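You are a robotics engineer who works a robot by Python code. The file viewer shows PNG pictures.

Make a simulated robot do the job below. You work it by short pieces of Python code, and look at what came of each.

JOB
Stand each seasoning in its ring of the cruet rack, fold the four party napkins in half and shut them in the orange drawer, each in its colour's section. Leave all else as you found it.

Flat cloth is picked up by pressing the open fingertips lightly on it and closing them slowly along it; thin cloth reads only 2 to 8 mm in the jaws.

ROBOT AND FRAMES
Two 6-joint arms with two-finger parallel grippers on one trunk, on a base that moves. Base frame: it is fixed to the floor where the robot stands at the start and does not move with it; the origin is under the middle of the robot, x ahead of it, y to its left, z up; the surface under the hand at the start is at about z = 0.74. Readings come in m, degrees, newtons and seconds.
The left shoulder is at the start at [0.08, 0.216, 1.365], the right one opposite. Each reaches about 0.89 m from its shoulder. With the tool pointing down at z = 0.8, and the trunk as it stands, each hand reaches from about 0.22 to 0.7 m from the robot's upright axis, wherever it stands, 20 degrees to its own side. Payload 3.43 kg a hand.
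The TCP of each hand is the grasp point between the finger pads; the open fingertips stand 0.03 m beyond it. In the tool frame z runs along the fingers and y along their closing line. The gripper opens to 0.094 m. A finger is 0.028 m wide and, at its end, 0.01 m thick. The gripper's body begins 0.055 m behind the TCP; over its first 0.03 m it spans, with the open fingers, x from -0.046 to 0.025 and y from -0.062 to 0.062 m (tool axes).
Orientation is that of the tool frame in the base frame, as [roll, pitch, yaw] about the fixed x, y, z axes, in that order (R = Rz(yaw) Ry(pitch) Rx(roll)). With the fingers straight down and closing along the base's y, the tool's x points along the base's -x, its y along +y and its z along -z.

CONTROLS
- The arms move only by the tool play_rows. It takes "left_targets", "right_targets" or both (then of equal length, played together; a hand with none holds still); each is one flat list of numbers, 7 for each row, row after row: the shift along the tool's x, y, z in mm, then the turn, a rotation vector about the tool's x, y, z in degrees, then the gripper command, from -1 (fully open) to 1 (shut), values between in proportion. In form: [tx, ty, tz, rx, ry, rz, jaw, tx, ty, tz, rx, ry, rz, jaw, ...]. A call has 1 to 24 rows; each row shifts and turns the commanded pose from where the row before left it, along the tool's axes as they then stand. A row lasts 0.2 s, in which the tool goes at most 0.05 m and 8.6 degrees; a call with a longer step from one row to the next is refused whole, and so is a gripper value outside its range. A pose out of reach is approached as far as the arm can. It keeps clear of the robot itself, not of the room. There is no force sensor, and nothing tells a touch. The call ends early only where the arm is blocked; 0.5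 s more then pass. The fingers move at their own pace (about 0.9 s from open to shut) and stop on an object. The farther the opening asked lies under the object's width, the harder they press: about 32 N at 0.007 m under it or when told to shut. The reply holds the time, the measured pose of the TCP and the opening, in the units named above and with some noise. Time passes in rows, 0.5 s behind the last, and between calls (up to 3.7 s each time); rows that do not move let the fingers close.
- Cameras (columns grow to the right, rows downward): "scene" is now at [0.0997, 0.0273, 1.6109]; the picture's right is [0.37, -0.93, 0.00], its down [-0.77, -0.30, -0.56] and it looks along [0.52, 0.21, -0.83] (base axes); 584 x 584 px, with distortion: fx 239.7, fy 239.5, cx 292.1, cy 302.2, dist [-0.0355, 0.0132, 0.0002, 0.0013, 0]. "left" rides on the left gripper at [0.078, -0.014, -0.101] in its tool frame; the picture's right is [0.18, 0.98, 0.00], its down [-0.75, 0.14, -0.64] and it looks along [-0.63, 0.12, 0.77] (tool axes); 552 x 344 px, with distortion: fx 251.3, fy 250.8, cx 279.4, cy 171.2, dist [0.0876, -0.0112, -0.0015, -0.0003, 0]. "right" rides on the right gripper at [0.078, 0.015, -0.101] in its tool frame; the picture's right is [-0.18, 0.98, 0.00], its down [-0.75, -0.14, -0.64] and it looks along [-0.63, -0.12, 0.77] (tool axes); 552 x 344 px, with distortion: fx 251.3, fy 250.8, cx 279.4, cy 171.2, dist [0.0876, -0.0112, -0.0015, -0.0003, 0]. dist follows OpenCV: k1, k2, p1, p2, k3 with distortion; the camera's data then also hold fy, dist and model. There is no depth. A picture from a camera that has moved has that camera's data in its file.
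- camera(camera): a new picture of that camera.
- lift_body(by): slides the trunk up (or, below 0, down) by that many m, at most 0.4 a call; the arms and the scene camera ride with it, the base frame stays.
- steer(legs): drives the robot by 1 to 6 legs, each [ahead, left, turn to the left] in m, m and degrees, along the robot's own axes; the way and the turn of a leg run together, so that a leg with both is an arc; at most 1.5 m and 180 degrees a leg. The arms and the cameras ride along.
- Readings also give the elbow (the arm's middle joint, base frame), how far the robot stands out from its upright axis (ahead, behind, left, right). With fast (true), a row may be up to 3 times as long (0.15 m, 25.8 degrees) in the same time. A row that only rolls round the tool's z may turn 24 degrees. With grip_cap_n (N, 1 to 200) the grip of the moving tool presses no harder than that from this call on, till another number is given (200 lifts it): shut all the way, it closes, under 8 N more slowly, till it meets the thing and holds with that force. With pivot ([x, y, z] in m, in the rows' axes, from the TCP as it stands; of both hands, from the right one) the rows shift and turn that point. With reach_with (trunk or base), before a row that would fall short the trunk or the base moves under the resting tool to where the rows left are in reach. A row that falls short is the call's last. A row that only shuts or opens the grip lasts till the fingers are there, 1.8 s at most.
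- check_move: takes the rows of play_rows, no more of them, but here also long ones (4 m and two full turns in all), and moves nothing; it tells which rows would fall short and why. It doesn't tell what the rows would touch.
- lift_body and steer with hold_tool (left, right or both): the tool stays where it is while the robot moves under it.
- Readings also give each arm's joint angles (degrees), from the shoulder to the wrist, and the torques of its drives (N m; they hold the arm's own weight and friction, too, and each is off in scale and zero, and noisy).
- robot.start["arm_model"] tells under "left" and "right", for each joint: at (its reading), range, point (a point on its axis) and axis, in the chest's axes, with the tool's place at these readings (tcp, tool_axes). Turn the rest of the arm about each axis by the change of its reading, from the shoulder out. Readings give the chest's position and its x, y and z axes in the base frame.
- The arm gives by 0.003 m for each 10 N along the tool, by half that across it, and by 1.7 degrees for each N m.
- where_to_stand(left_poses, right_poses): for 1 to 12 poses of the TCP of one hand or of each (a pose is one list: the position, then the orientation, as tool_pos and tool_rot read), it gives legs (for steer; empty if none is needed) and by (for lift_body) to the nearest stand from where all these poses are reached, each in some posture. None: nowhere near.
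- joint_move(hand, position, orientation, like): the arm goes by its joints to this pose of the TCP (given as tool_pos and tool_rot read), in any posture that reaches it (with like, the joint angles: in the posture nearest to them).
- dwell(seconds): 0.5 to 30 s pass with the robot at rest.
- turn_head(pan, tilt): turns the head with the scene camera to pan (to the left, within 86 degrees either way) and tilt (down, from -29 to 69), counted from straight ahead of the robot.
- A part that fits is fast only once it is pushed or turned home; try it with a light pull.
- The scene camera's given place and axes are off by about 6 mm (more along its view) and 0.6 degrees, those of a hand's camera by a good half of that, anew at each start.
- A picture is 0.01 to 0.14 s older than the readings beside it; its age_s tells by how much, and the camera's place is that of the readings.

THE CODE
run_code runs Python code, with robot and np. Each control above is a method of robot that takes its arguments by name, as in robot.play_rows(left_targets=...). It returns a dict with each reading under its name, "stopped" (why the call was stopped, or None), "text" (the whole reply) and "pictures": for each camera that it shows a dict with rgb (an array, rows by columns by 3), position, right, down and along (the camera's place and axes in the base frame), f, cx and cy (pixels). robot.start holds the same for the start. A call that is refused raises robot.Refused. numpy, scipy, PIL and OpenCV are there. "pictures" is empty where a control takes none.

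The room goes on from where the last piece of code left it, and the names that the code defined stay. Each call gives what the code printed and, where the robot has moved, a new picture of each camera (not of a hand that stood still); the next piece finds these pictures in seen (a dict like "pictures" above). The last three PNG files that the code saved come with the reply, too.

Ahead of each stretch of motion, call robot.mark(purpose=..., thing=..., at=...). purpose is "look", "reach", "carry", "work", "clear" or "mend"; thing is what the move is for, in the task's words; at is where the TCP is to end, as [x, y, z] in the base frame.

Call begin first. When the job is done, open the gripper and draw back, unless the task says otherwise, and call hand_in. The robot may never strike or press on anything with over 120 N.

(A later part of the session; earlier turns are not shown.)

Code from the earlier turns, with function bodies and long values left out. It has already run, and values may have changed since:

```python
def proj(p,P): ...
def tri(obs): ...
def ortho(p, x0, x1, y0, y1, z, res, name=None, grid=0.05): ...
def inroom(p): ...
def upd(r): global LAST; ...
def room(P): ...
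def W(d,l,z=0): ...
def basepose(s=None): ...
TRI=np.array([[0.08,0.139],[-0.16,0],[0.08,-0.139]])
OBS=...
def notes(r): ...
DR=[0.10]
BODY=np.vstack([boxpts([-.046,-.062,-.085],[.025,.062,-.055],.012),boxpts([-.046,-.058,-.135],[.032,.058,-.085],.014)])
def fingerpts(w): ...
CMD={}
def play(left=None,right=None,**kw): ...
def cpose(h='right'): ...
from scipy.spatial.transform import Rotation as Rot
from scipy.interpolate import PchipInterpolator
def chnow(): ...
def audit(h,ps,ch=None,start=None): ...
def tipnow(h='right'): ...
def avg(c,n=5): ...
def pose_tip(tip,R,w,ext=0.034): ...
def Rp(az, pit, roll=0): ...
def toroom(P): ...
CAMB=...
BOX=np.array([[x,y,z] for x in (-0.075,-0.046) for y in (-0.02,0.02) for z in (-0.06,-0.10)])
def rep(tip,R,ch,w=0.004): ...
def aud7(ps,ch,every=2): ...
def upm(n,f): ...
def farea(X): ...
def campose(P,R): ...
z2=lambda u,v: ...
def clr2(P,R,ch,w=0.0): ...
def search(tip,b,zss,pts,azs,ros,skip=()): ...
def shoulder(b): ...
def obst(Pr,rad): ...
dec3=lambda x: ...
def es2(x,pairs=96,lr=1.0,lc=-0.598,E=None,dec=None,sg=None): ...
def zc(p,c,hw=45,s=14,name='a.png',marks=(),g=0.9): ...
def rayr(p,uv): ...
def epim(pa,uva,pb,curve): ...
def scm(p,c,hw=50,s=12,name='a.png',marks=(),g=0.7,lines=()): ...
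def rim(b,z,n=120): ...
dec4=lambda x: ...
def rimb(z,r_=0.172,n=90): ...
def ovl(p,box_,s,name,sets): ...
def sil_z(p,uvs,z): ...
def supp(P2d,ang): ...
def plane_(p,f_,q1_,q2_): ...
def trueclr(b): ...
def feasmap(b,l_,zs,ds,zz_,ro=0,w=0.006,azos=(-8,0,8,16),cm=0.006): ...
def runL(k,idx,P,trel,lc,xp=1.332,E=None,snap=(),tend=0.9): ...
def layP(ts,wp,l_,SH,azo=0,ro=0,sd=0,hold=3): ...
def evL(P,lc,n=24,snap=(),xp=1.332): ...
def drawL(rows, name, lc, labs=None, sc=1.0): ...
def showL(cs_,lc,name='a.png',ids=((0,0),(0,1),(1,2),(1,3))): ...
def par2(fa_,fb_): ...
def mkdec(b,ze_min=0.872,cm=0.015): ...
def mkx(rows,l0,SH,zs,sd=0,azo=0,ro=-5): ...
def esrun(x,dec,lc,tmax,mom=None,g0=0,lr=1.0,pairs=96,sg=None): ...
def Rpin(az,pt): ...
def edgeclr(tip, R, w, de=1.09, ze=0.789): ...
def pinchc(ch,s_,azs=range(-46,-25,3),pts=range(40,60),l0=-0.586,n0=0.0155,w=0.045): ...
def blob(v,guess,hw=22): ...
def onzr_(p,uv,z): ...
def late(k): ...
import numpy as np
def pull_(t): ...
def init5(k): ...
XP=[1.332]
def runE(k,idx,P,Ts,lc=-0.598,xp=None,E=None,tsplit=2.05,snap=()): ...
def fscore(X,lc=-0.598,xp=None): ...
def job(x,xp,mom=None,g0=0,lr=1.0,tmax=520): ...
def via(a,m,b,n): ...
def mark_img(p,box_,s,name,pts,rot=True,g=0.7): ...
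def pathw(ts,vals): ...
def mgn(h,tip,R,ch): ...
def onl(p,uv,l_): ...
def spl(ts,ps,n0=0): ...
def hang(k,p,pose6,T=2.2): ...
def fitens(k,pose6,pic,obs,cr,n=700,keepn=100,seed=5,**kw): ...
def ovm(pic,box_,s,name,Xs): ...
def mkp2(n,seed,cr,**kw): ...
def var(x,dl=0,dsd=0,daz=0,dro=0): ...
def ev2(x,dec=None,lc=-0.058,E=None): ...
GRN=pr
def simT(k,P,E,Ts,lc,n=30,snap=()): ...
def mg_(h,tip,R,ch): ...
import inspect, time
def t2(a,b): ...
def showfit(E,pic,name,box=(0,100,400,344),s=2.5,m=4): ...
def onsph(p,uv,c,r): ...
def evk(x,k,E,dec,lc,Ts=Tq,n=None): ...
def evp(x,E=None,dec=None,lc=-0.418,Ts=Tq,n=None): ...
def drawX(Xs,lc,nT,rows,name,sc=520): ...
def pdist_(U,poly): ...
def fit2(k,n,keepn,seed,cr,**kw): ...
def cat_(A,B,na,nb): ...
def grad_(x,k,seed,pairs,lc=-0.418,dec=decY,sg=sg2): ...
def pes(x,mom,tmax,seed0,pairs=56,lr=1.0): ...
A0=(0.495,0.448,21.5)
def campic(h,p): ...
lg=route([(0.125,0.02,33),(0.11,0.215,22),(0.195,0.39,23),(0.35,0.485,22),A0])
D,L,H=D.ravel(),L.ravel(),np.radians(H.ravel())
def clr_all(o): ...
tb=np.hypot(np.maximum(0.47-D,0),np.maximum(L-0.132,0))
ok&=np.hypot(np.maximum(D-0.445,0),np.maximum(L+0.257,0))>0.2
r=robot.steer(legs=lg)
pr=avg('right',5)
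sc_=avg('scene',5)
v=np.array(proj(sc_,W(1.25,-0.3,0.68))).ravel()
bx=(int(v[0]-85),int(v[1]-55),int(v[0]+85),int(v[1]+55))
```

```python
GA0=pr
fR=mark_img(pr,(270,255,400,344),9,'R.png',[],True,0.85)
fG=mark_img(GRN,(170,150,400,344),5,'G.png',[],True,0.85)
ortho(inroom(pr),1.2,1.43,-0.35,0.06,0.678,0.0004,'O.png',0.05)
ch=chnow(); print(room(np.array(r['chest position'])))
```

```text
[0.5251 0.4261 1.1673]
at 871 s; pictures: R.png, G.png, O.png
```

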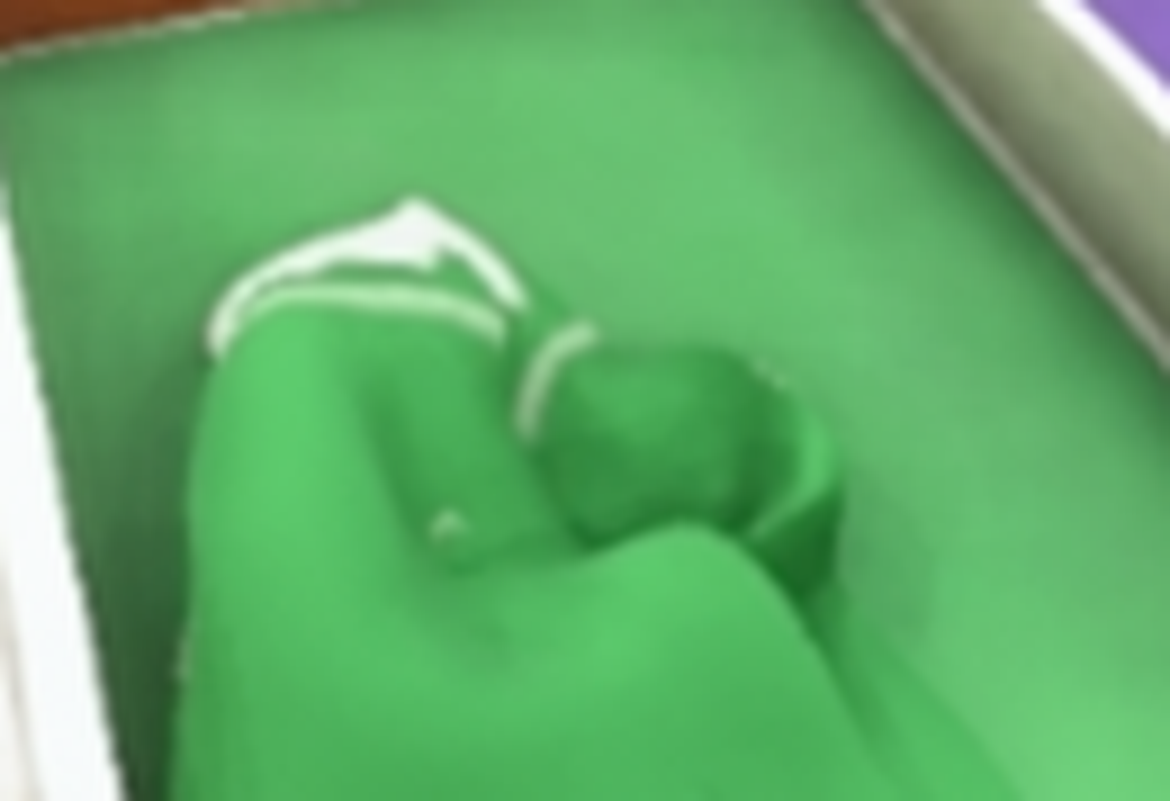

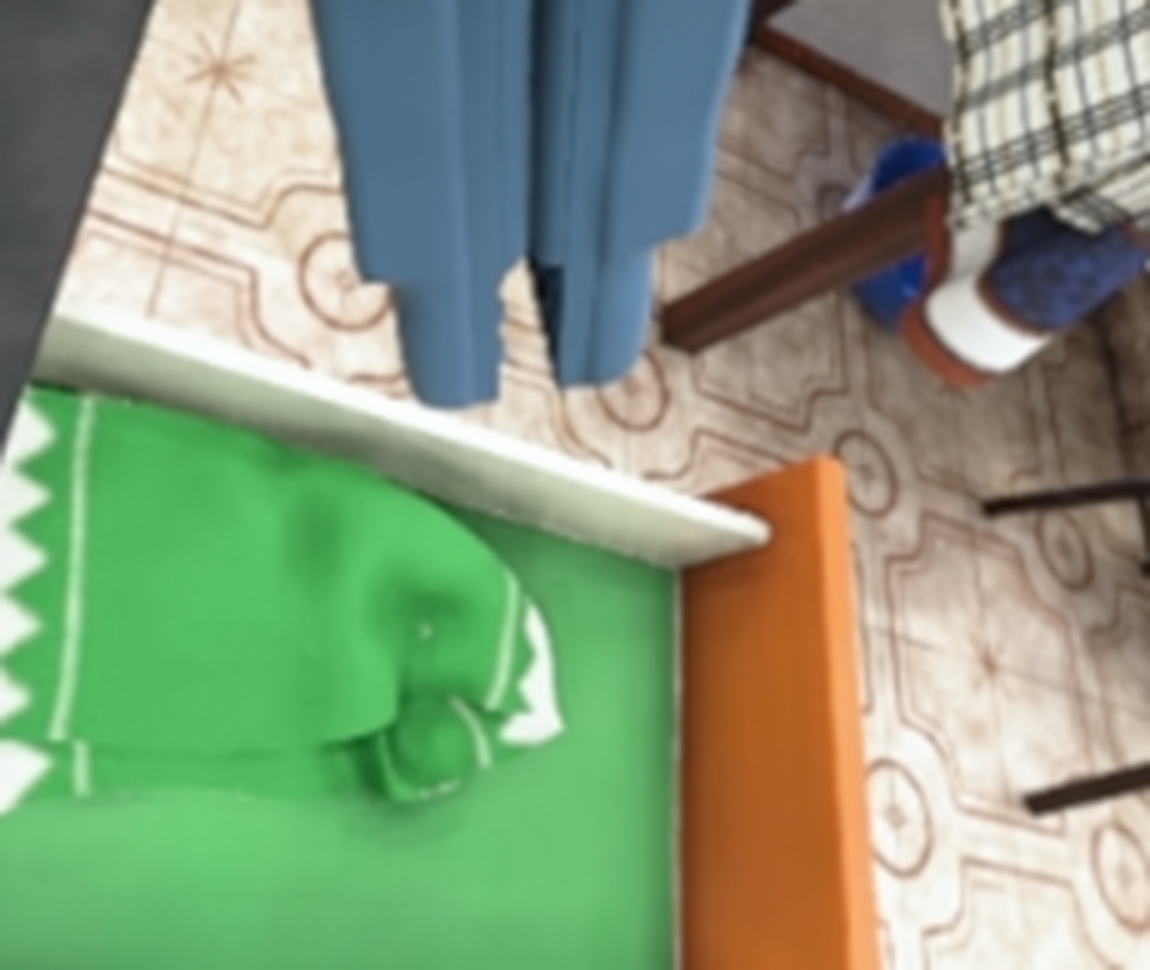

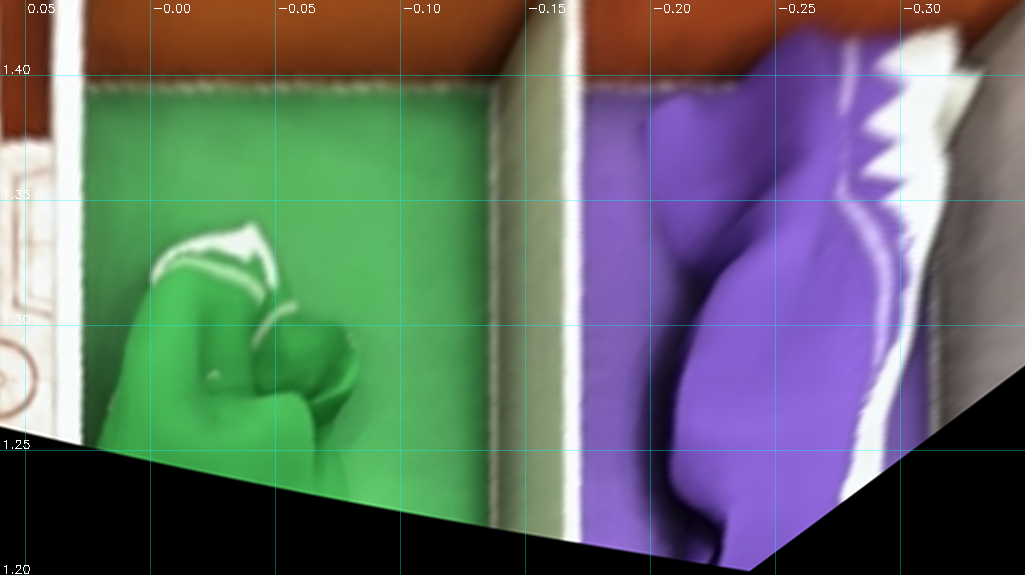

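```python
for nm,a,b in [('tip',(415,200),(563,730)),('white spot',(448,522),(425,630)),('line end R',(505,335),(492,708)),('line2 a',(525,430),(455,700)),('line2 b',(592,328),(487,765)),('hump',(690,525),(392,725)),('line L',(250,310),(510,572))]:
    X,e=tri([(GA0,*fR(*a)),(GRN,*fG(*b))]); print(nm,np.round(room(X),3),e)
def chz(z):
    c=chnow(); p=np.array(c[0],float).copy(); ax=np.array(c[1]); return c,p,ax
print(chnow())
```

```text
tip [ 1.352 -0.044  0.668] [array([-0.1, -0.1]), array([-0.1,  0. ])]
white spot [ 1.277 -0.024  0.682] [array([-0.1, -0.1]), array([-0.1,  0. ])]
line end R [ 1.31  -0.045  0.678] [array([0.4, 0.4]), array([ 0.3, -0.2])]
line2 a [ 1.298 -0.043  0.672] [array([0.1, 0.1]), array([ 0.1, -0. ])]
line2 b [ 1.317 -0.062  0.67 ] [array([0., 0.]), array([ 0., -0.])]
hump [ 1.269 -0.057  0.681] [array([-0.5, -0.5]), array([-0.4,  0.2])]
line L [ 1.298 -0.003  0.703] [array([0.1, 0.1]), array([ 0.1, -0.1])]
(array([0.2295, 0.6361, 1.1673]), array([[ 0.6029, -0.7972,  0.0292],
       [ 0.7976,  0.6031, -0.0037],
       [-0.0147,  0.0255,  0.9996]]))
at 871 s; pictures: none, as the robot has not moved
```

```python
fW=mark_img(GA0,(230,210,330,344),7,'R.png',[(1.403,0.0352,0.73,'red'),(1.3,0.0352,0.73,'red'),(1.25,0.0352,0.73,'red'),(1.403,0.031,0.671,'blue')],True,0.9)
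ch=chnow()
for d_ in (1.31,1.30,1.29,1.20,1.18,1.17):
    for pt in (72,76,80):
        print(d_,pt,rep((d_,0.035,0.713),Rp(0,pt,90),ch,0.024))
```

```text
1.31 72 m  5.3 arm 0.085 table hand 0.081 panel q [ 44.  46.   0.  54.   6. -81. -22.]
1.31 76 m -1.0 arm 0.103 table hand 0.077 panel q [ 43.  50.   0.  47.   5. -82. -21.]
1.31 80 m -9.3 arm 0.125 table hand 0.070 panel q [ 42.  54.   0.  39.   3. -82. -21.]
1.3 72 m  9.3 arm 0.075 table hand 0.079 table q [ 44.  44.   0.  58.   6. -83. -22.]
1.3 76 m  3.6 arm 0.091 table hand 0.083 panel q [ 43.  47.   0.  52.   5. -85. -21.]
1.3 80 m -3.5 arm 0.111 table hand 0.075 panel q [ 43.  51.   0.  45.   3. -85. -21.]
1.29 72 m 12.9 arm 0.066 table hand 0.069 table q [ 44.  42.   0.  61.   6. -85. -22.]
1.29 76 m  7.7 arm 0.081 table hand 0.076 table q [ 44.  45.   0.  56.   5. -87. -22.]
1.29 80 m  1.5 arm 0.098 table hand 0.082 panel q [ 43.  49.   0.  50.   3. -88. -21.]
1.2 72 m 19.1 arm 0.018 table hand 0.002 table q [ 48.  28.   0.  86.   8. -96. -25.]
1.2 76 m 16.3 arm 0.024 table hand 0.011 table q [ 47.  30.   0.  83.   6. -99. -24.]
1.2 80 m 13.8 arm 0.031 table hand 0.020 table q [  47.   32.    0.   80.    4. -101.  -24.]
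1.18 72 m 17.3 arm 0.013 table hand 0.002 table q [ 49.  25.   0.  91.   8. -98. -25.]
1.18 76 m 14.4 arm 0.017 table hand 0.011 table q [  48.   27.    0.   88.    6. -101.  -25.]
1.18 80 m 11.7 arm 0.022 table hand 0.020 table q [  48.   30.    0.   84.    4. -103.  -25.]
1.17 72 m 16.5 arm 0.011 table hand 0.002 table q [ 50.  23.   0.  93.   8. -99. -26.]
1.17 76 m 13.5 arm 0.014 table hand 0.011 table q [  49.   26.    0.   90.    6. -102.  -25.]
1.17 80 m 10.7 arm 0.019 table hand 0.020 table q [  48.   28.    0.   87.    4. -104.  -25.]
at 871 s; pictures: R.png
```

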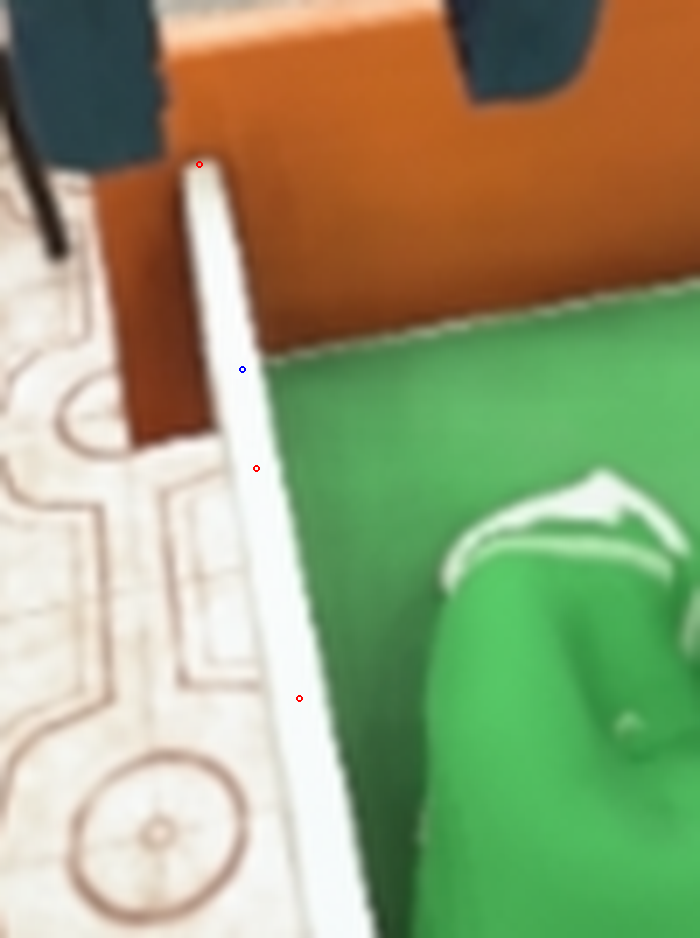

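```python
DR0=DR[0]; DR[0]=0.215
def chz(z):
    p,A=chnow(); return (p+A[:,2]*(z-p[2])/A[2,2],A)
for z in (1.167,1.14,1.2):
  print('zs',z)
  for tip,a,w in [((1.205,-0.022,0.672),(-65,77,90),0.045),((1.205,-0.022,0.672),(-65,83,90),0.045),((1.16,-0.03,0.80),(-65,72,90),0.005),((1.245,-0.04,0.68),(-65,72,90),0.005),((1.2,-0.215,0.675),(-45,62,90),0.03),((1.2,-0.215,0.675),(-45,70,90),0.03),((1.16,-0.215,0.675),(-55,68,90),0.03)]:
    print(tip,a,rep(tip,Rp(*a),chz(z),w))
DR[0]=DR0
```

```text
zs 1.167
(1.205, -0.022, 0.672) (-65, 77, 90) m 17.7 arm 0.040 table hand 0.018 panel q [ 47.  36.   0.  66.  -9. -90.  39.]
(1.205, -0.022, 0.672) (-65, 83, 90) m 11.7 arm 0.054 table hand 0.014 panel q [ 48.  40.   0.  60.  -5. -93.  38.]
(1.16, -0.03, 0.8) (-65, 72, 90) m  4.4 arm 0.030 table hand 0.050 table q [  48.   33.    0.   94.  -12. -111.   33.]
(1.245, -0.04, 0.68) (-65, 72, 90) m  7.3 arm 0.062 panel hand 0.005 panel q [ 45.  42.   0.  56. -12. -82.  42.]
(1.2, -0.215, 0.675) (-45, 62, 90) m -1.5 arm 0.023 table hand 0.000 table q [ 63.  45.   0.  47.  -2. -62.   4.]
(1.2, -0.215, 0.675) (-45, 70, 90) m-17.7 arm 0.041 table hand 0.002 table q [ 63.  54.   0.  31.  -1. -63.   4.]
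(1.16, -0.215, 0.675) (-55, 68, 90) m  3.4 arm 0.011 table hand 0.000 table q [ 65.  43.   0.  52.  -5. -72.  13.]
zs 1.14
(1.205, -0.022, 0.672) (-65, 77, 90) m 20.5 arm 0.017 table hand 0.018 panel q [ 47.  36.   0.  70.  -9. -94.  39.]
(1.205, -0.022, 0.672) (-65, 83, 90) m 15.6 arm 0.029 table hand 0.014 panel q [ 48.  40.   0.  64.  -5. -97.  38.]
(1.16, -0.03, 0.8) (-65, 72, 90) m  0.7 arm 0.012 table hand 0.050 table q [  48.   35.    0.   95.  -13. -114.   32.]
(1.245, -0.04, 0.68) (-65, 72, 90) m 11.5 arm 0.040 table hand 0.005 panel q [ 45.  42.   0.  60. -12. -87.  41.]
(1.2, -0.215, 0.675) (-45, 62, 90) m  3.9 arm 0.023 table hand 0.000 table q [ 63.  44.   0.  52.  -2. -67.   4.]
(1.2, -0.215, 0.675) (-45, 70, 90) m -9.5 arm 0.041 table hand 0.002 table q [ 63.  53.   0.  39.  -1. -70.   4.]
(1.16, -0.215, 0.675) (-55, 68, 90) m  8.1 arm 0.011 table hand 0.000 table q [ 65.  43.   0.  56.  -5. -76.  13.]
zs 1.2
(1.205, -0.022, 0.672) (-65, 77, 90) m 12.2 arm 0.068 table hand 0.018 panel q [ 47.  36.   0.  61.  -9. -84.  40.]
(1.205, -0.022, 0.672) (-65, 83, 90) m  5.8 arm 0.076 table hand 0.014 panel q [ 48.  40.   0.  54.  -5. -87.  39.]
(1.16, -0.03, 0.8) (-65, 72, 90) m  9.0 arm 0.054 table hand 0.050 table q [  48.   31.    0.   92.  -12. -106.   34.]
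(1.245, -0.04, 0.68) (-65, 72, 90) m  0.7 arm 0.062 panel hand 0.005 panel q [ 45.  42.   0.  49. -13. -76.  43.]
(1.2, -0.215, 0.675) (-45, 62, 90) m-10.6 arm 0.023 table hand 0.000 table q [ 63.  46.   0.  38.  -2. -54.   4.]
(1.2, -0.215, 0.675) (-45, 70, 90) m-35.8 arm 0.041 table hand 0.002 table q [ 63.  60.   0.  12.  -1. -51.   4.]
(1.16, -0.215, 0.675) (-55, 68, 90) m -4.1 arm 0.011 table hand 0.000 table q [ 65.  44.   0.  44.  -5. -65.  14.]
at 871 s; pictures: none, as the robot has not moved
```

```python
t0=tipnow('right')
ps=pathw([0,6,9,12],[(*t0,0,58,90,0.024),(1.275,0.035,0.80,0,70,90,0.024),(1.298,0.035,0.75,0,75,90,0.024),(1.30,0.035,0.715,0,75,90,0.024)])
audit('right',ps); aud7(ps,chnow())
robot.mark(purpose='reach',thing='orange drawer',at=[float(v) for v in ps[-1][0]])
r=play(right=ps); print(r['bad'],tipnow('right'),r['right_gripper_width'])
GA1=avg('right',5); fR=mark_img(GA1,(0,0,552,344),2,'R.png',[],True,0.85)
```

```text
right 12 rows; step 0.027 m 2.1 deg; margin (4.4, 'q6', 0) end q [ 43.  47.   0.  54.   5. -85. -22.]
margin 4.4 arm 0.025 table hand 0.084 table maxdq 6.8
False [1.2979 0.0378 0.7165] 0.024
at 875 s; pictures: scene, right, R.png
```

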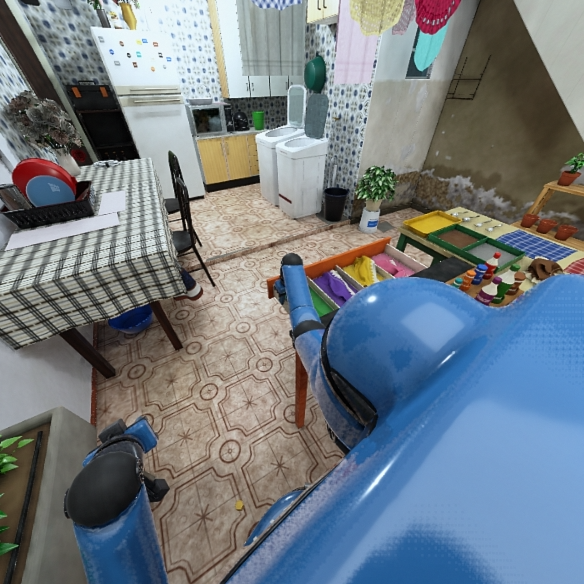

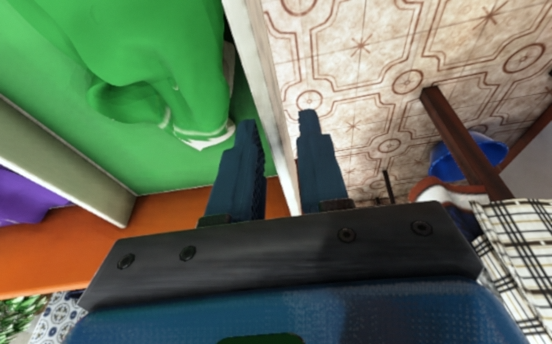

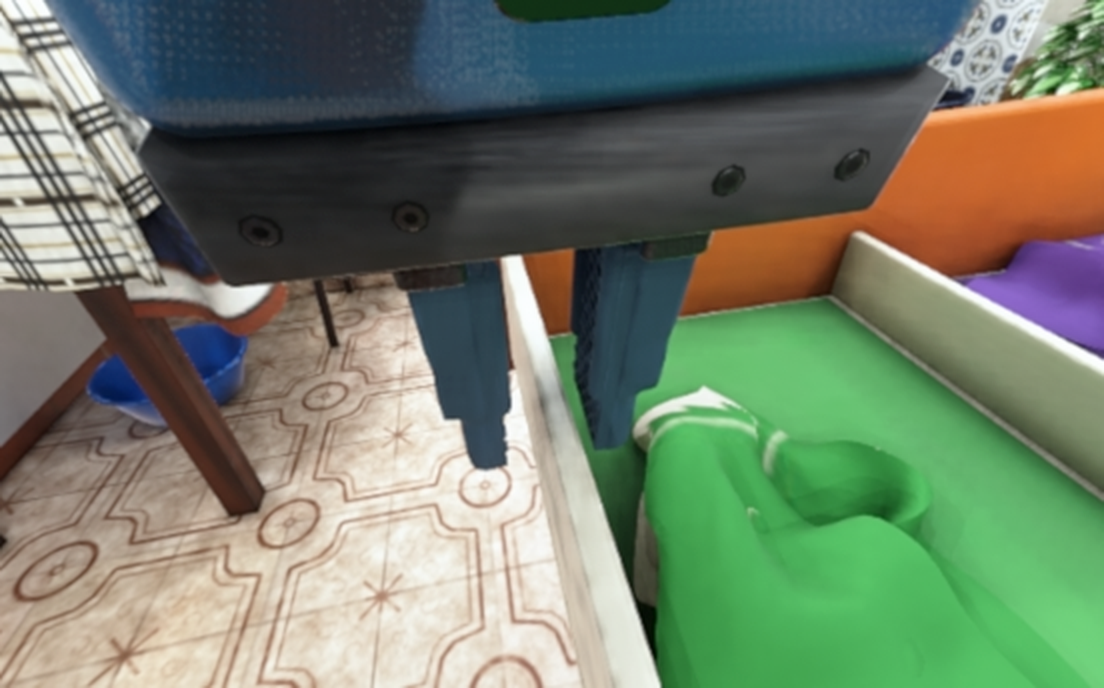

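```python
ps=[pose_tip((1.30,0.035,0.715),Rp(0,75,90),0,0.03)]*3
ps+=pathw([0,3,7,10],[(1.30,0.035,0.715,0,75,90,0),(1.278,0.035,0.7155,0,76,90,0),(1.205,0.035,0.7165,0,78.5,90,0),(1.18,0.035,0.717,0,79,90,0)])
audit('right',ps); aud7(ps,chnow())
robot.mark(purpose='work',thing='orange drawer',at=[float(v) for v in ps[-1][0]])
r=play(right=ps,grip_cap_n=12); print(r['bad'],tipnow('right'),r['right_gripper_width'])
GA2=avg('right',5); fR=mark_img(GA2,(0,0,552,344),2,'R.png',[(1.283,-0.148,0.712),(1.283,-0.144,0.671,'blue')],True,0.85)
```

```text
right 13 rows; step 0.021 m 0.8 deg; margin (5.4, 'q4', 2) end q [  48.   29.    0.   86.    5. -103.  -25.]
margin 5.4 arm 0.021 table hand 0.020 table maxdq 5.7
False [1.1793 0.0344 0.7177] 0.0081
at 879 s; pictures: scene, right, R.png
```

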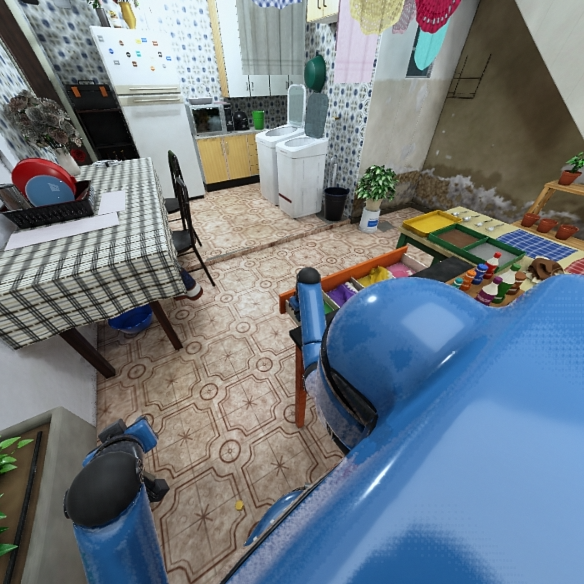

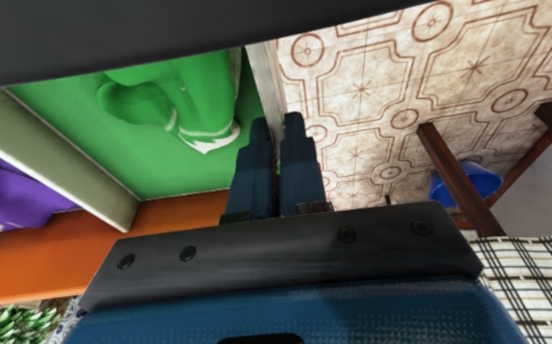

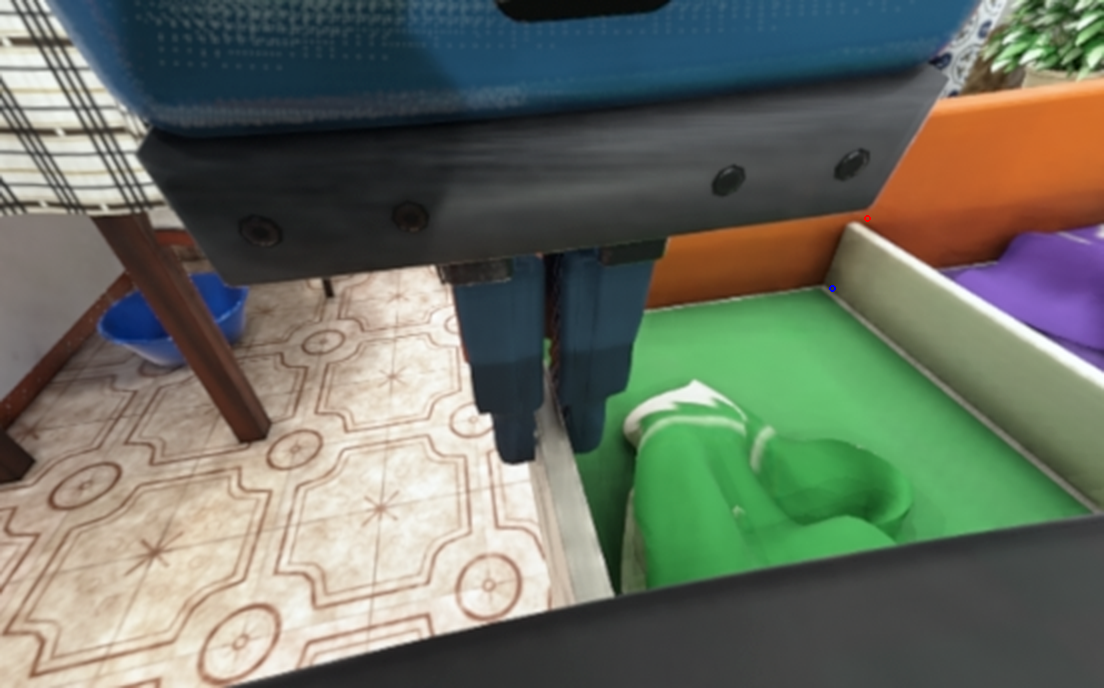

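```python
DR[0]=0.217; XP[0]=1.285
f1=mark_img(GA1,(300,170,480,330),6.5,'R.png',[],True,0.85)
f0=mark_img(GA0,(270,255,400,344),9,'G.png',[],True,0.85)
```

```text
at 879 s; pictures: R.png, G.png
```

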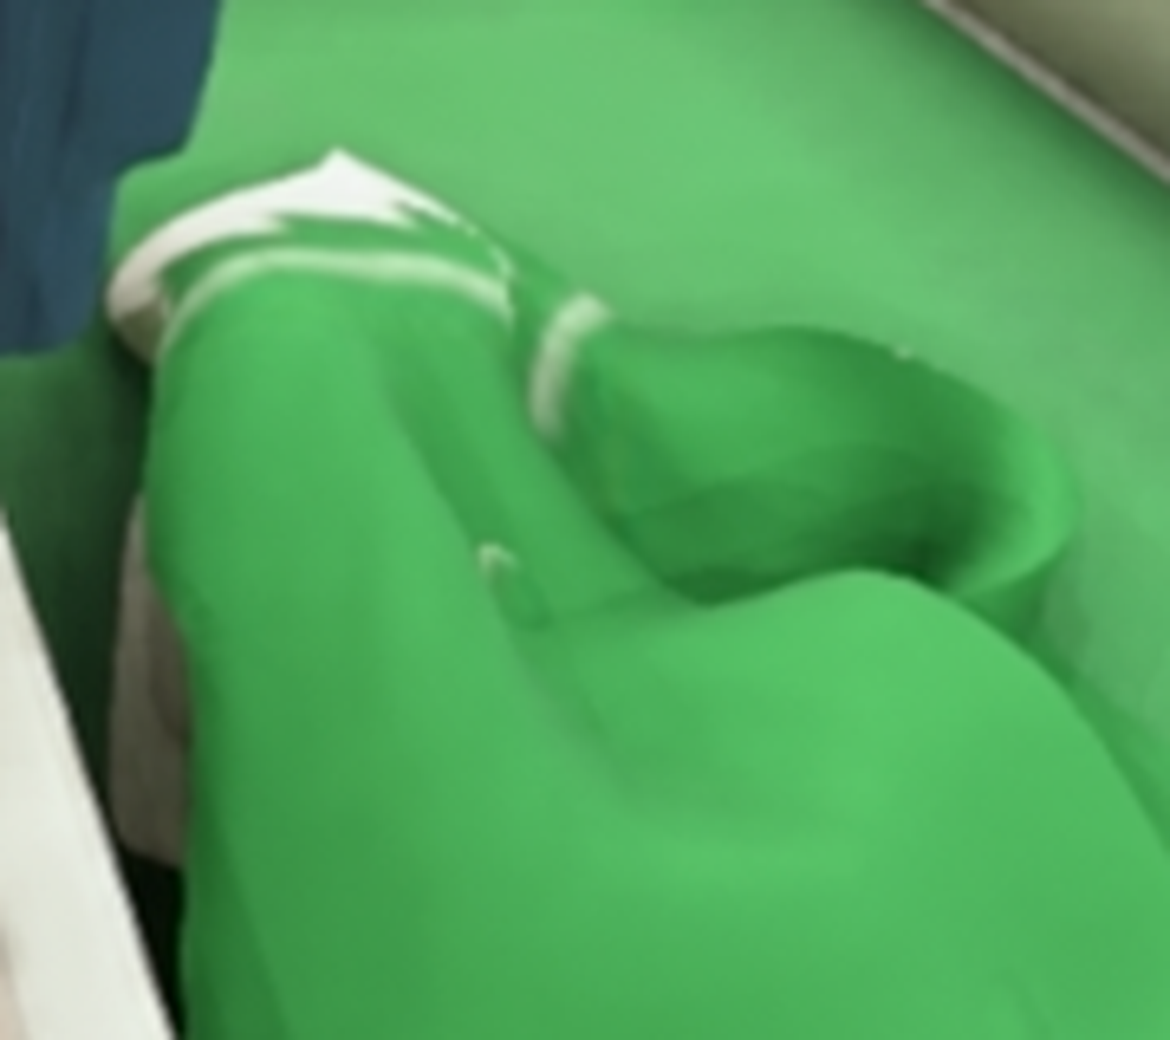

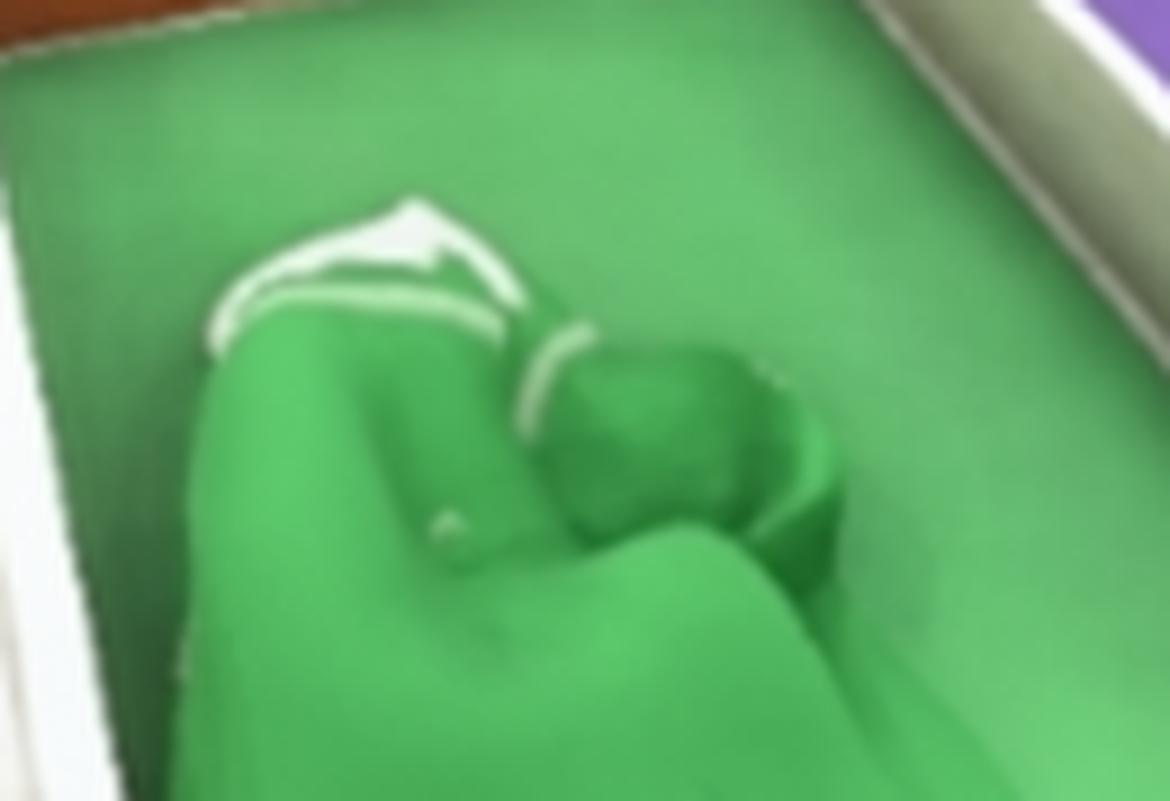

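```python
cG=[fG(*q) for q in [(503,565),(511,575),(515,595),(512,625),(506,660),(498,690),(491,708)]]
c0=[f0(*q) for q in [(232,335),(255,305),(290,292),(340,293),(400,300),(460,313),(503,332)]]
for q in [(165,350),(200,295),(260,262),(340,262),(430,275),(505,305)]:
    print(q,np.round(epim(GA1,f1(*q),GRN,cG),4),np.round(epim(GA1,f1(*q),GA0,c0),4))
for nm,a,b,c in [('corner',(338,150),(415,200),(563,730)),('spot',(492,555),(448,522),(425,630)),('l2a',(545,425),(525,430),(455,700)),('l2b',(597,305),(592,328),(487,765))]:
    X,e=tri([(GA1,*f1(*a)),(GA0,*f0(*b)),(GRN,*fG(*c))]); X2,e2=tri([(GA1,*f1(*a)),(GA0,*f0(*b))]); print(nm,np.round(room(X),4),e,np.round(room(X2),4))
for q in [(140,500),(112,650),(110,820),(180,865),(108,295)]: print('flap',q,np.round(onzr_(GA1,f1(*q),0.676),3))
# floor: corner of divider, panel and floor in GA0 and GA1
m0=lambda a,b:(551-(a/2-0.5),343-(b/2-0.5))
X,e=tri([(GA0,*m0(717,490)),(GA1,*m0(828,296))]); print('floor corner',np.round(room(X),4),e)
X,e=tri([(GA0,*m0(724,455)),(GA1,*m0(857,232))]); print('divider top',np.round(room(X),4),e)
```

```text
(165, 350) [ 0.0001  1.3298 -0.013   0.6575] [0.0039 1.2994 0.0003 0.6958]
(200, 295) [ 0.      1.3119 -0.0085  0.6869] [ 0.0001  1.2992 -0.0024  0.7009]
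(260, 262) [ 0.      1.293  -0.0053  0.711 ] [ 0.      1.304  -0.0111  0.6992]
(340, 262) [ 0.      1.3068 -0.0221  0.6941] [ 0.0004  1.2974 -0.0164  0.7041]
(430, 275) [ 0.      1.3087 -0.0346  0.6876] [ 0.0001  1.2761 -0.0117  0.7243]
(505, 305) [ 0.0007  1.3091 -0.0451  0.6805] [0.     1.2467 0.0037 0.7539]
corner [ 1.3499 -0.0445  0.6697] [array([ 0.7, -0.3]), array([-0.5,  0.3]), array([0. , 0.2])] [ 1.3448 -0.0422  0.6744]
spot [ 1.2761 -0.0246  0.683 ] [array([0.5, 0.1]), array([-0.3,  0. ]), array([0. , 0.1])] [ 1.2748 -0.0239  0.6846]
l2a [ 1.2967 -0.0436  0.674 ] [array([1. , 0.4]), array([-0.4,  0.3]), array([0.3, 0.1])] [ 1.2938 -0.0421  0.677 ]
l2b [ 1.3151 -0.0618  0.6709] [array([0.9, 0.6]), array([-0.4,  0.1]), array([0.3, 0.1])] [ 1.3121 -0.06    0.6739]
flap (140, 500) [1.294 0.004 0.676]
flap (112, 650) [1.278 0.013 0.676]
flap (110, 820) [1.261 0.019 0.676]
flap (180, 865) [1.256 0.014 0.676]
flap (108, 295) [ 1.324 -0.002  0.676]
floor corner [ 1.4037 -0.1408  0.6727] [array([-0. , -0.1]), array([0.1, 0.2])]
divider top [ 1.4054 -0.1474  0.7077] [array([0.4, 0.6]), array([-0.5, -0.9])]
at 879 s; pictures: none, as the robot has not moved
```

```python
def Rc(az,pit,thc):
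    # tool z at (az,pit); camera side (tool +x) towards room azimuth thc
    z=Rp(az,pit,0)[:,2]; x=W(np.cos(np.radians(thc)),np.sin(np.radians(thc)),0)-W(0,0,0); x=x-z*(x@z); x/=np.linalg.norm(x); return np.c_[x,np.cross(z,x),z]
def pathc(ts,vals):
    f=PchipInterpolator(ts,np.array(vals,float),axis=0)
    return [pose_tip(tuple(v[:3]),Rc(*v[3:6]),v[6],0.03) for v in (f(i) for i in range(1,int(ts[-1])+1))]
def wclr(p):
    w=(1-p[2])/2*0.0942; Pr=toroom(p[0]+np.vstack([BODY,fingerpts(w),CAMB,BOX])@p[1].T); o={}
    def bx(lo,hi):
        e=np.maximum(np.array(lo)-Pr,Pr-np.array(hi)); return round(float(np.where((e<0).all(1),e.max(1),np.linalg.norm(np.maximum(e,0),axis=1)).min()),4)
    o['wall']=bx((1.0,0.031,0.66),(XP[0],0.039,0.73)); o['div1']=bx((1.0,-0.152,0.66),(XP[0],-0.143,0.71)); o['div2']=bx((1.0,-0.332,0.66),(XP[0],-0.323,0.71))
    o['panel']=bx((XP[0],-0.72,0.64),(XP[0]+0.018,0.06,0.755)); o['table']=bx((0.47,-0.787,0.76),(1.09,0.132,0.79)); o['zmin']=round(float(Pr[:,2].min()),4); return o
fp=fingerpts(0.0); print([(round(z,3),round(float(np.abs(fp[np.abs(fp[:,2]-z)<0.002,1]).max()),4)) for z in np.unique(np.round(fp[:,2],3))[::2]])
ch=chnow()
for tip,a,w in [((1.187,-0.012,0.68),(20,82,12),0.04),((1.187,-0.012,0.68),(30,82,20),0.04),((1.187,-0.012,0.68),(40,80,20),0.04),((1.145,-0.05,0.79),(-10,74,20),0.01),((1.22,-0.075,0.685),(-25,78,15),0.01)]:
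    R=Rc(*a); print(tip,a,rep(tip,R,ch,w),wclr(pose_tip(tip,R,w,0.03)))
print([j['range'] for j in robot.start['arm_model']['right']['joints']] if 'joints' in robot.start['arm_model']['right'] else list(robot.start['arm_model']['right']))
```

```text
[(np.float64(-0.055), 0.023), (np.float64(-0.04), 0.023), (np.float64(-0.024), 0.019), (np.float64(-0.008), 0.019), (np.float64(0.008), 0.019), (np.float64(0.023), 0.01)]
(1.187, -0.012, 0.68) (20, 82, 12) m 17.8 arm 0.036 table hand 0.008 table q [ 52.  36.   0.  68.   6. -97. 139.] {'wall': 0.003, 'div1': 0.0737, 'div2': 0.2416, 'panel': 0.0536, 'table': 0.0084, 'zmin': 0.6775}
(1.187, -0.012, 0.68) (30, 82, 20) m 17.3 arm 0.040 table hand 0.009 table q [ 53.  37.   0.  67.   7. -98. 130.] {'wall': 0.0031, 'div1': 0.0693, 'div2': 0.236, 'panel': 0.053, 'table': 0.0095, 'zmin': 0.6773}
(1.187, -0.012, 0.68) (40, 80, 20) m 17.2 arm 0.042 table hand 0.008 table q [ 54.  37.   0.  66.   9. -98. 130.] {'wall': 0.0042, 'div1': 0.0643, 'div2': 0.2322, 'panel': 0.0539, 'table': 0.0077, 'zmin': 0.6759}
(1.145, -0.05, 0.79) (-10, 74, 20) m  5.0 arm 0.021 table hand 0.032 table q [  58.   32.    0.   94.    7. -110.  126.] {'wall': 0.087, 'div1': 0.1081, 'div2': 0.258, 'panel': 0.1288, 'table': 0.0318, 'zmin': 0.7846}
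(1.22, -0.075, 0.685) (-25, 78, 15) m  8.2 arm 0.065 table hand 0.030 table q [ 54.  43.   0.  56.   1. -86. 132.] {'wall': 0.0466, 'div1': 0.0431, 'div2': 0.1928, 'panel': 0.0479, 'table': 0.0303, 'zmin': 0.6808}
['at', 'range', 'point', 'axis', 'slides', 'tcp', 'tool_axes']
at 879 s; pictures: none, as the robot has not moved
```

```python
s=(1.18,0.035,0.717,0,79,180)
ps=[pose_tip(s[:3],Rc(*s[3:]),0.022,0.03)]*2
print(np.degrees(Rot.from_matrix(cpose('right')[1].T@ps[0][1]).magnitude()))
ps+=pathc([0,3,6,14,23,26],[(*s,0.022),(1.182,0.035,0.752,0,79,178,0.024),(1.19,0.026,0.775,0,80,158,0.03),(1.197,0.002,0.778,10,81,91,0.04),(1.192,-0.013,0.745,35,84,15,0.04),(1.19,-0.014,0.725,45,85,0,0.04)])
audit('right',ps); aud7(ps,chnow()); ww=[wclr(p) for p in ps]; print({k:min(w_[k] for w_ in ww[5:]) for k in ww[0]})
ms=max(np.degrees(Rot.from_matrix(a[1].T@b[1]).magnitude()) for a,b in zip(ps[:-1],ps[1:])); print(ms)
```

```text
1.9728820797458668e-14
right 28 rows; step 0.013 m 9.3 deg; margin (3.6, 'q6', 7) end q [  52.   41.    0.   68.    5. -106.  151.]
margin 3.6 arm 0.021 table hand 0.022 table maxdq 9.0
{'wall': 0.0148, 'div1': 0.095, 'div2': 0.259, 'panel': 0.0599, 'table': 0.0272, 'zmin': 0.7223}
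9.305036210412435
at 879 s; pictures: none, as the robot has not moved
```

```python
ps=[pose_tip(s[:3],Rc(*s[3:]),0.022,0.03)]*2
ps+=pathc([0,3,6,15,25,28],[(*s,0.022),(1.182,0.035,0.752,0,79,176,0.024),(1.19,0.026,0.772,0,80,157,0.03),(1.197,0.002,0.775,10,81,88,0.04),(1.192,-0.013,0.745,35,84,13,0.04),(1.19,-0.014,0.725,45,85,0,0.04)])
audit('right',ps); ms=max(np.degrees(Rot.from_matrix(a[1].T@b[1]).magnitude()) for a,b in zip(ps[:-1],ps[1:]))
if ms<8.55:
    robot.mark(purpose='mend',thing='green napkin',at=[float(v) for v in ps[-1][0]])
    r=play(right=ps); print(r['bad'],tipnow('right'),r['right_gripper_width'],r['right_joint angles'])
    GA3=avg('right',5); R_=Rc(45,85,0); c_=np.array([1.19,-0.014,0.68])
    pts=[(*(c_+np.array([a,b,0])),'red') for a in (-0.014,0.014) for b in (-0.02,0.02)]
    fR=mark_img(GA3,(100,100,460,344),3.2,'R.png',pts,True,0.85)
```

```text
right 30 rows; step 0.013 m 8.3 deg; margin (4.1, 'q6', 7) end q [  52.   41.    0.   68.    5. -106.  151.]
False [ 1.1878 -0.0116  0.7278] 0.039 [51.6, 40.3, 0.0, 69.2, 4.8, -106.5, 152.0]
Traceback (most recent call last):
  File "code549", line 7, in <module>
    GA3=avg('right',5); R_=Rc(45,85,0); c_=np.array([1.19,-0.014,0.68])
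  File "code157", line 2, in avg
    ps=[cam(c) for _ in range(n)]; p=dict(ps[-1]); p['rgb']=np.mean([q['rgb'].astype(float) for q in ps],0).round().astype(np.uint8); return p
        ~~~^^^
  File "code26", line 5, in cam
    def cam(c): return corr(robot.camera(camera=c)['pictures'][c],CAL[c])
                       ~~~~^^^^^^^^^^^^^^^^^^^^^^^^^^^^^^^^^^^^^^^^^^^^^^
  File "code24", line 3, in corr
    q=dict(p); R=Rc(p); U,_,Vt=np.linalg.svd(R); R=U@Vt
                 ~~^^^
TypeError: Rc() missing 2 required positional arguments: 'pit' and 'thc'
at 888 s; pictures: scene, right
```

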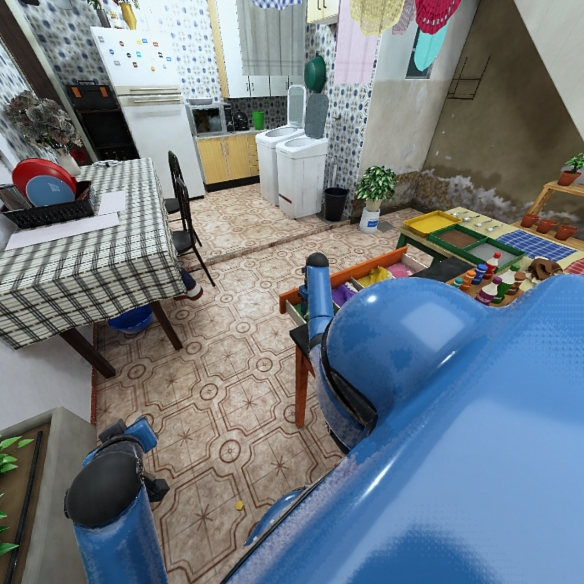

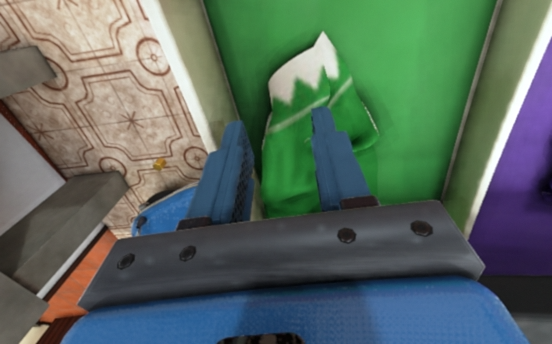

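```python
Rcam=Rc
def pathc(ts,vals):
    f=PchipInterpolator(ts,np.array(vals,float),axis=0)
    return [pose_tip(tuple(v[:3]),Rcam(*v[3:6]),v[6],0.03) for v in (f(i) for i in range(1,int(ts[-1])+1))]
import linecache
found=[(k,l) for k,v in linecache.cache.items() if k.startswith('code') and len(v)==4 for l in v[2] if l.startswith('def Rc(p')]
print(found)
```

```text
[('code2', "def Rc(p): return np.stack([p['right'],p['down'],p['along']],1)\n")]
at 888 s; pictures: none, as the robot has not moved
```

```python
def Rc(p): return np.stack([p['right'],p['down'],p['along']],1)
GA3=avg('right',5); c_=np.array([1.19,-0.014,0.68])
pts=[(*(c_+np.array([a,b,0])),'red') for a in (-0.014,0.014) for b in (-0.02,0.02)]
f3=mark_img(GA3,(190,10,430,230),4.5,'R.png',pts,False,0.85)
ortho(inroom(GA3),1.08,1.28,-0.13,0.05,0.68,0.00022,'O.png',0.02)
```

```text
at 888 s; pictures: R.png, O.png
```

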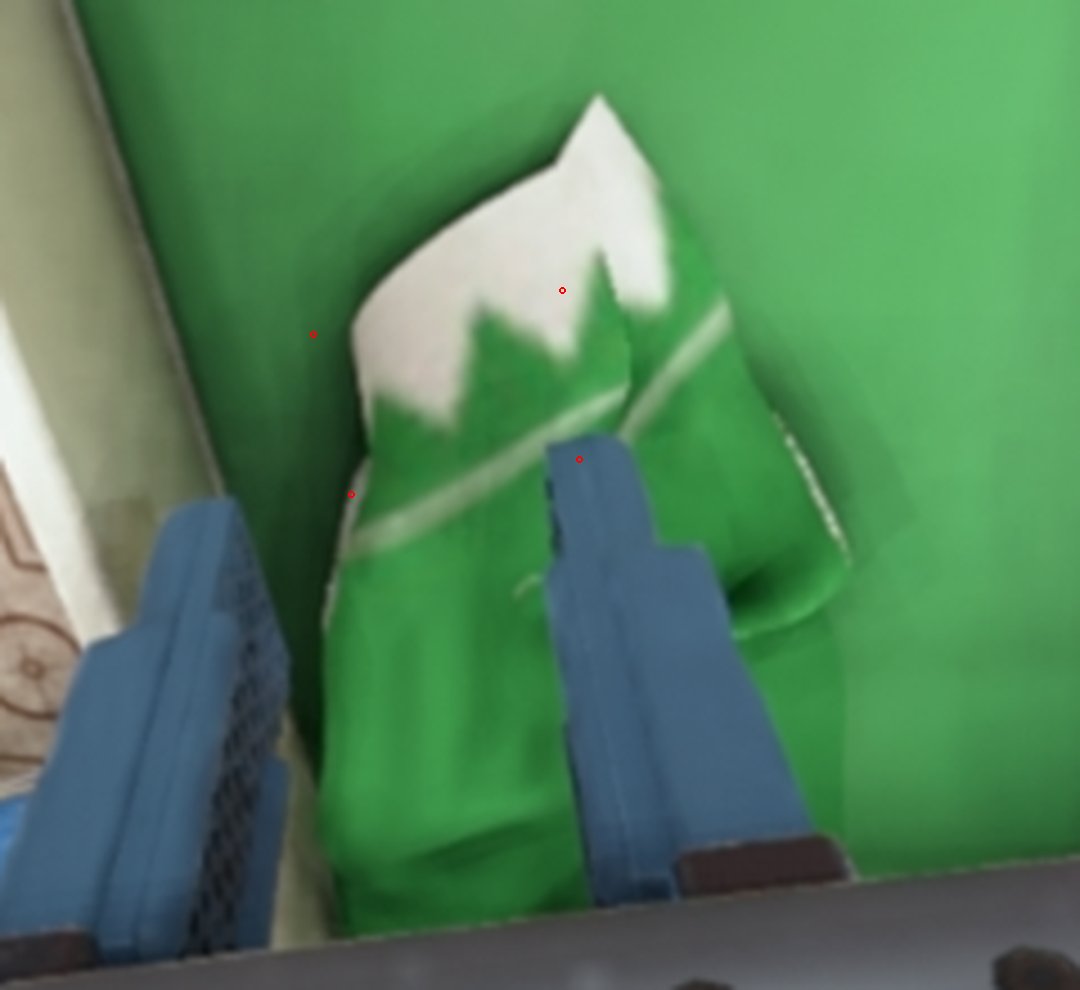

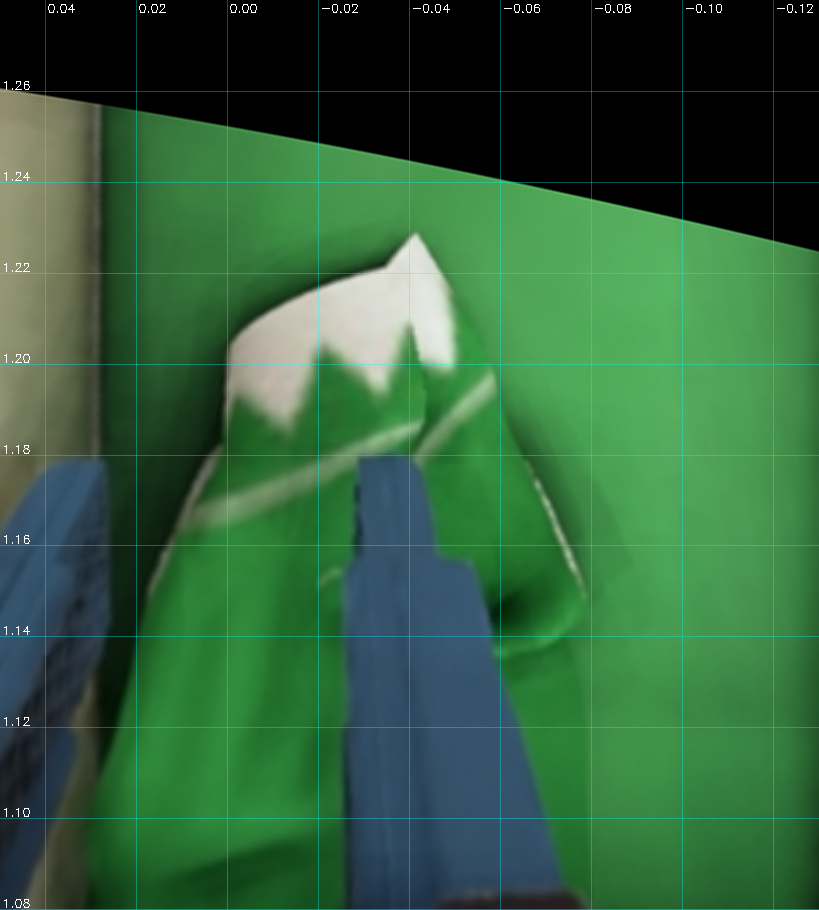

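```python
ps=pathc([0,4,8],[(1.19,-0.014,0.725,45,85,0,0.04),(1.199,-0.046,0.708,28,84,13,0.05),(1.2,-0.048,0.677,25,84,15,0.05)])
audit('right',ps); aud7(ps,chnow()); ww=[wclr(p) for p in ps]; print({k:min(w_[k] for w_ in ww) for k in ww[0]})
robot.mark(purpose='mend',thing='green napkin',at=[float(v) for v in ps[-1][0]])
r=play(right=ps); print(r['bad'],tipnow('right'),r['right_gripper_width'],r['right_joint torques'])
GA4=avg('right',5); f4_=mark_img(GA4,(170,20,410,230),4.5,'R.png',[],False,0.85)
```

```text
right 8 rows; step 0.012 m 4.5 deg; margin (5.6, 'q4', 7) end q [ 54.  44.   0.  54.   5. -93. 133.]
margin 5.6 arm 0.062 table hand 0.022 table maxdq 4.8
{'wall': 0.0234, 'div1': 0.0474, 'div2': 0.2048, 'panel': 0.047, 'table': 0.0223, 'zmin': 0.6749}
False [ 1.1949 -0.0455  0.6779] 0.0497 [-0.47, 21.87, -0.51, 6.5, 0.16, 0.17, 0.01]
at 890 s; pictures: scene, right, R.png
```

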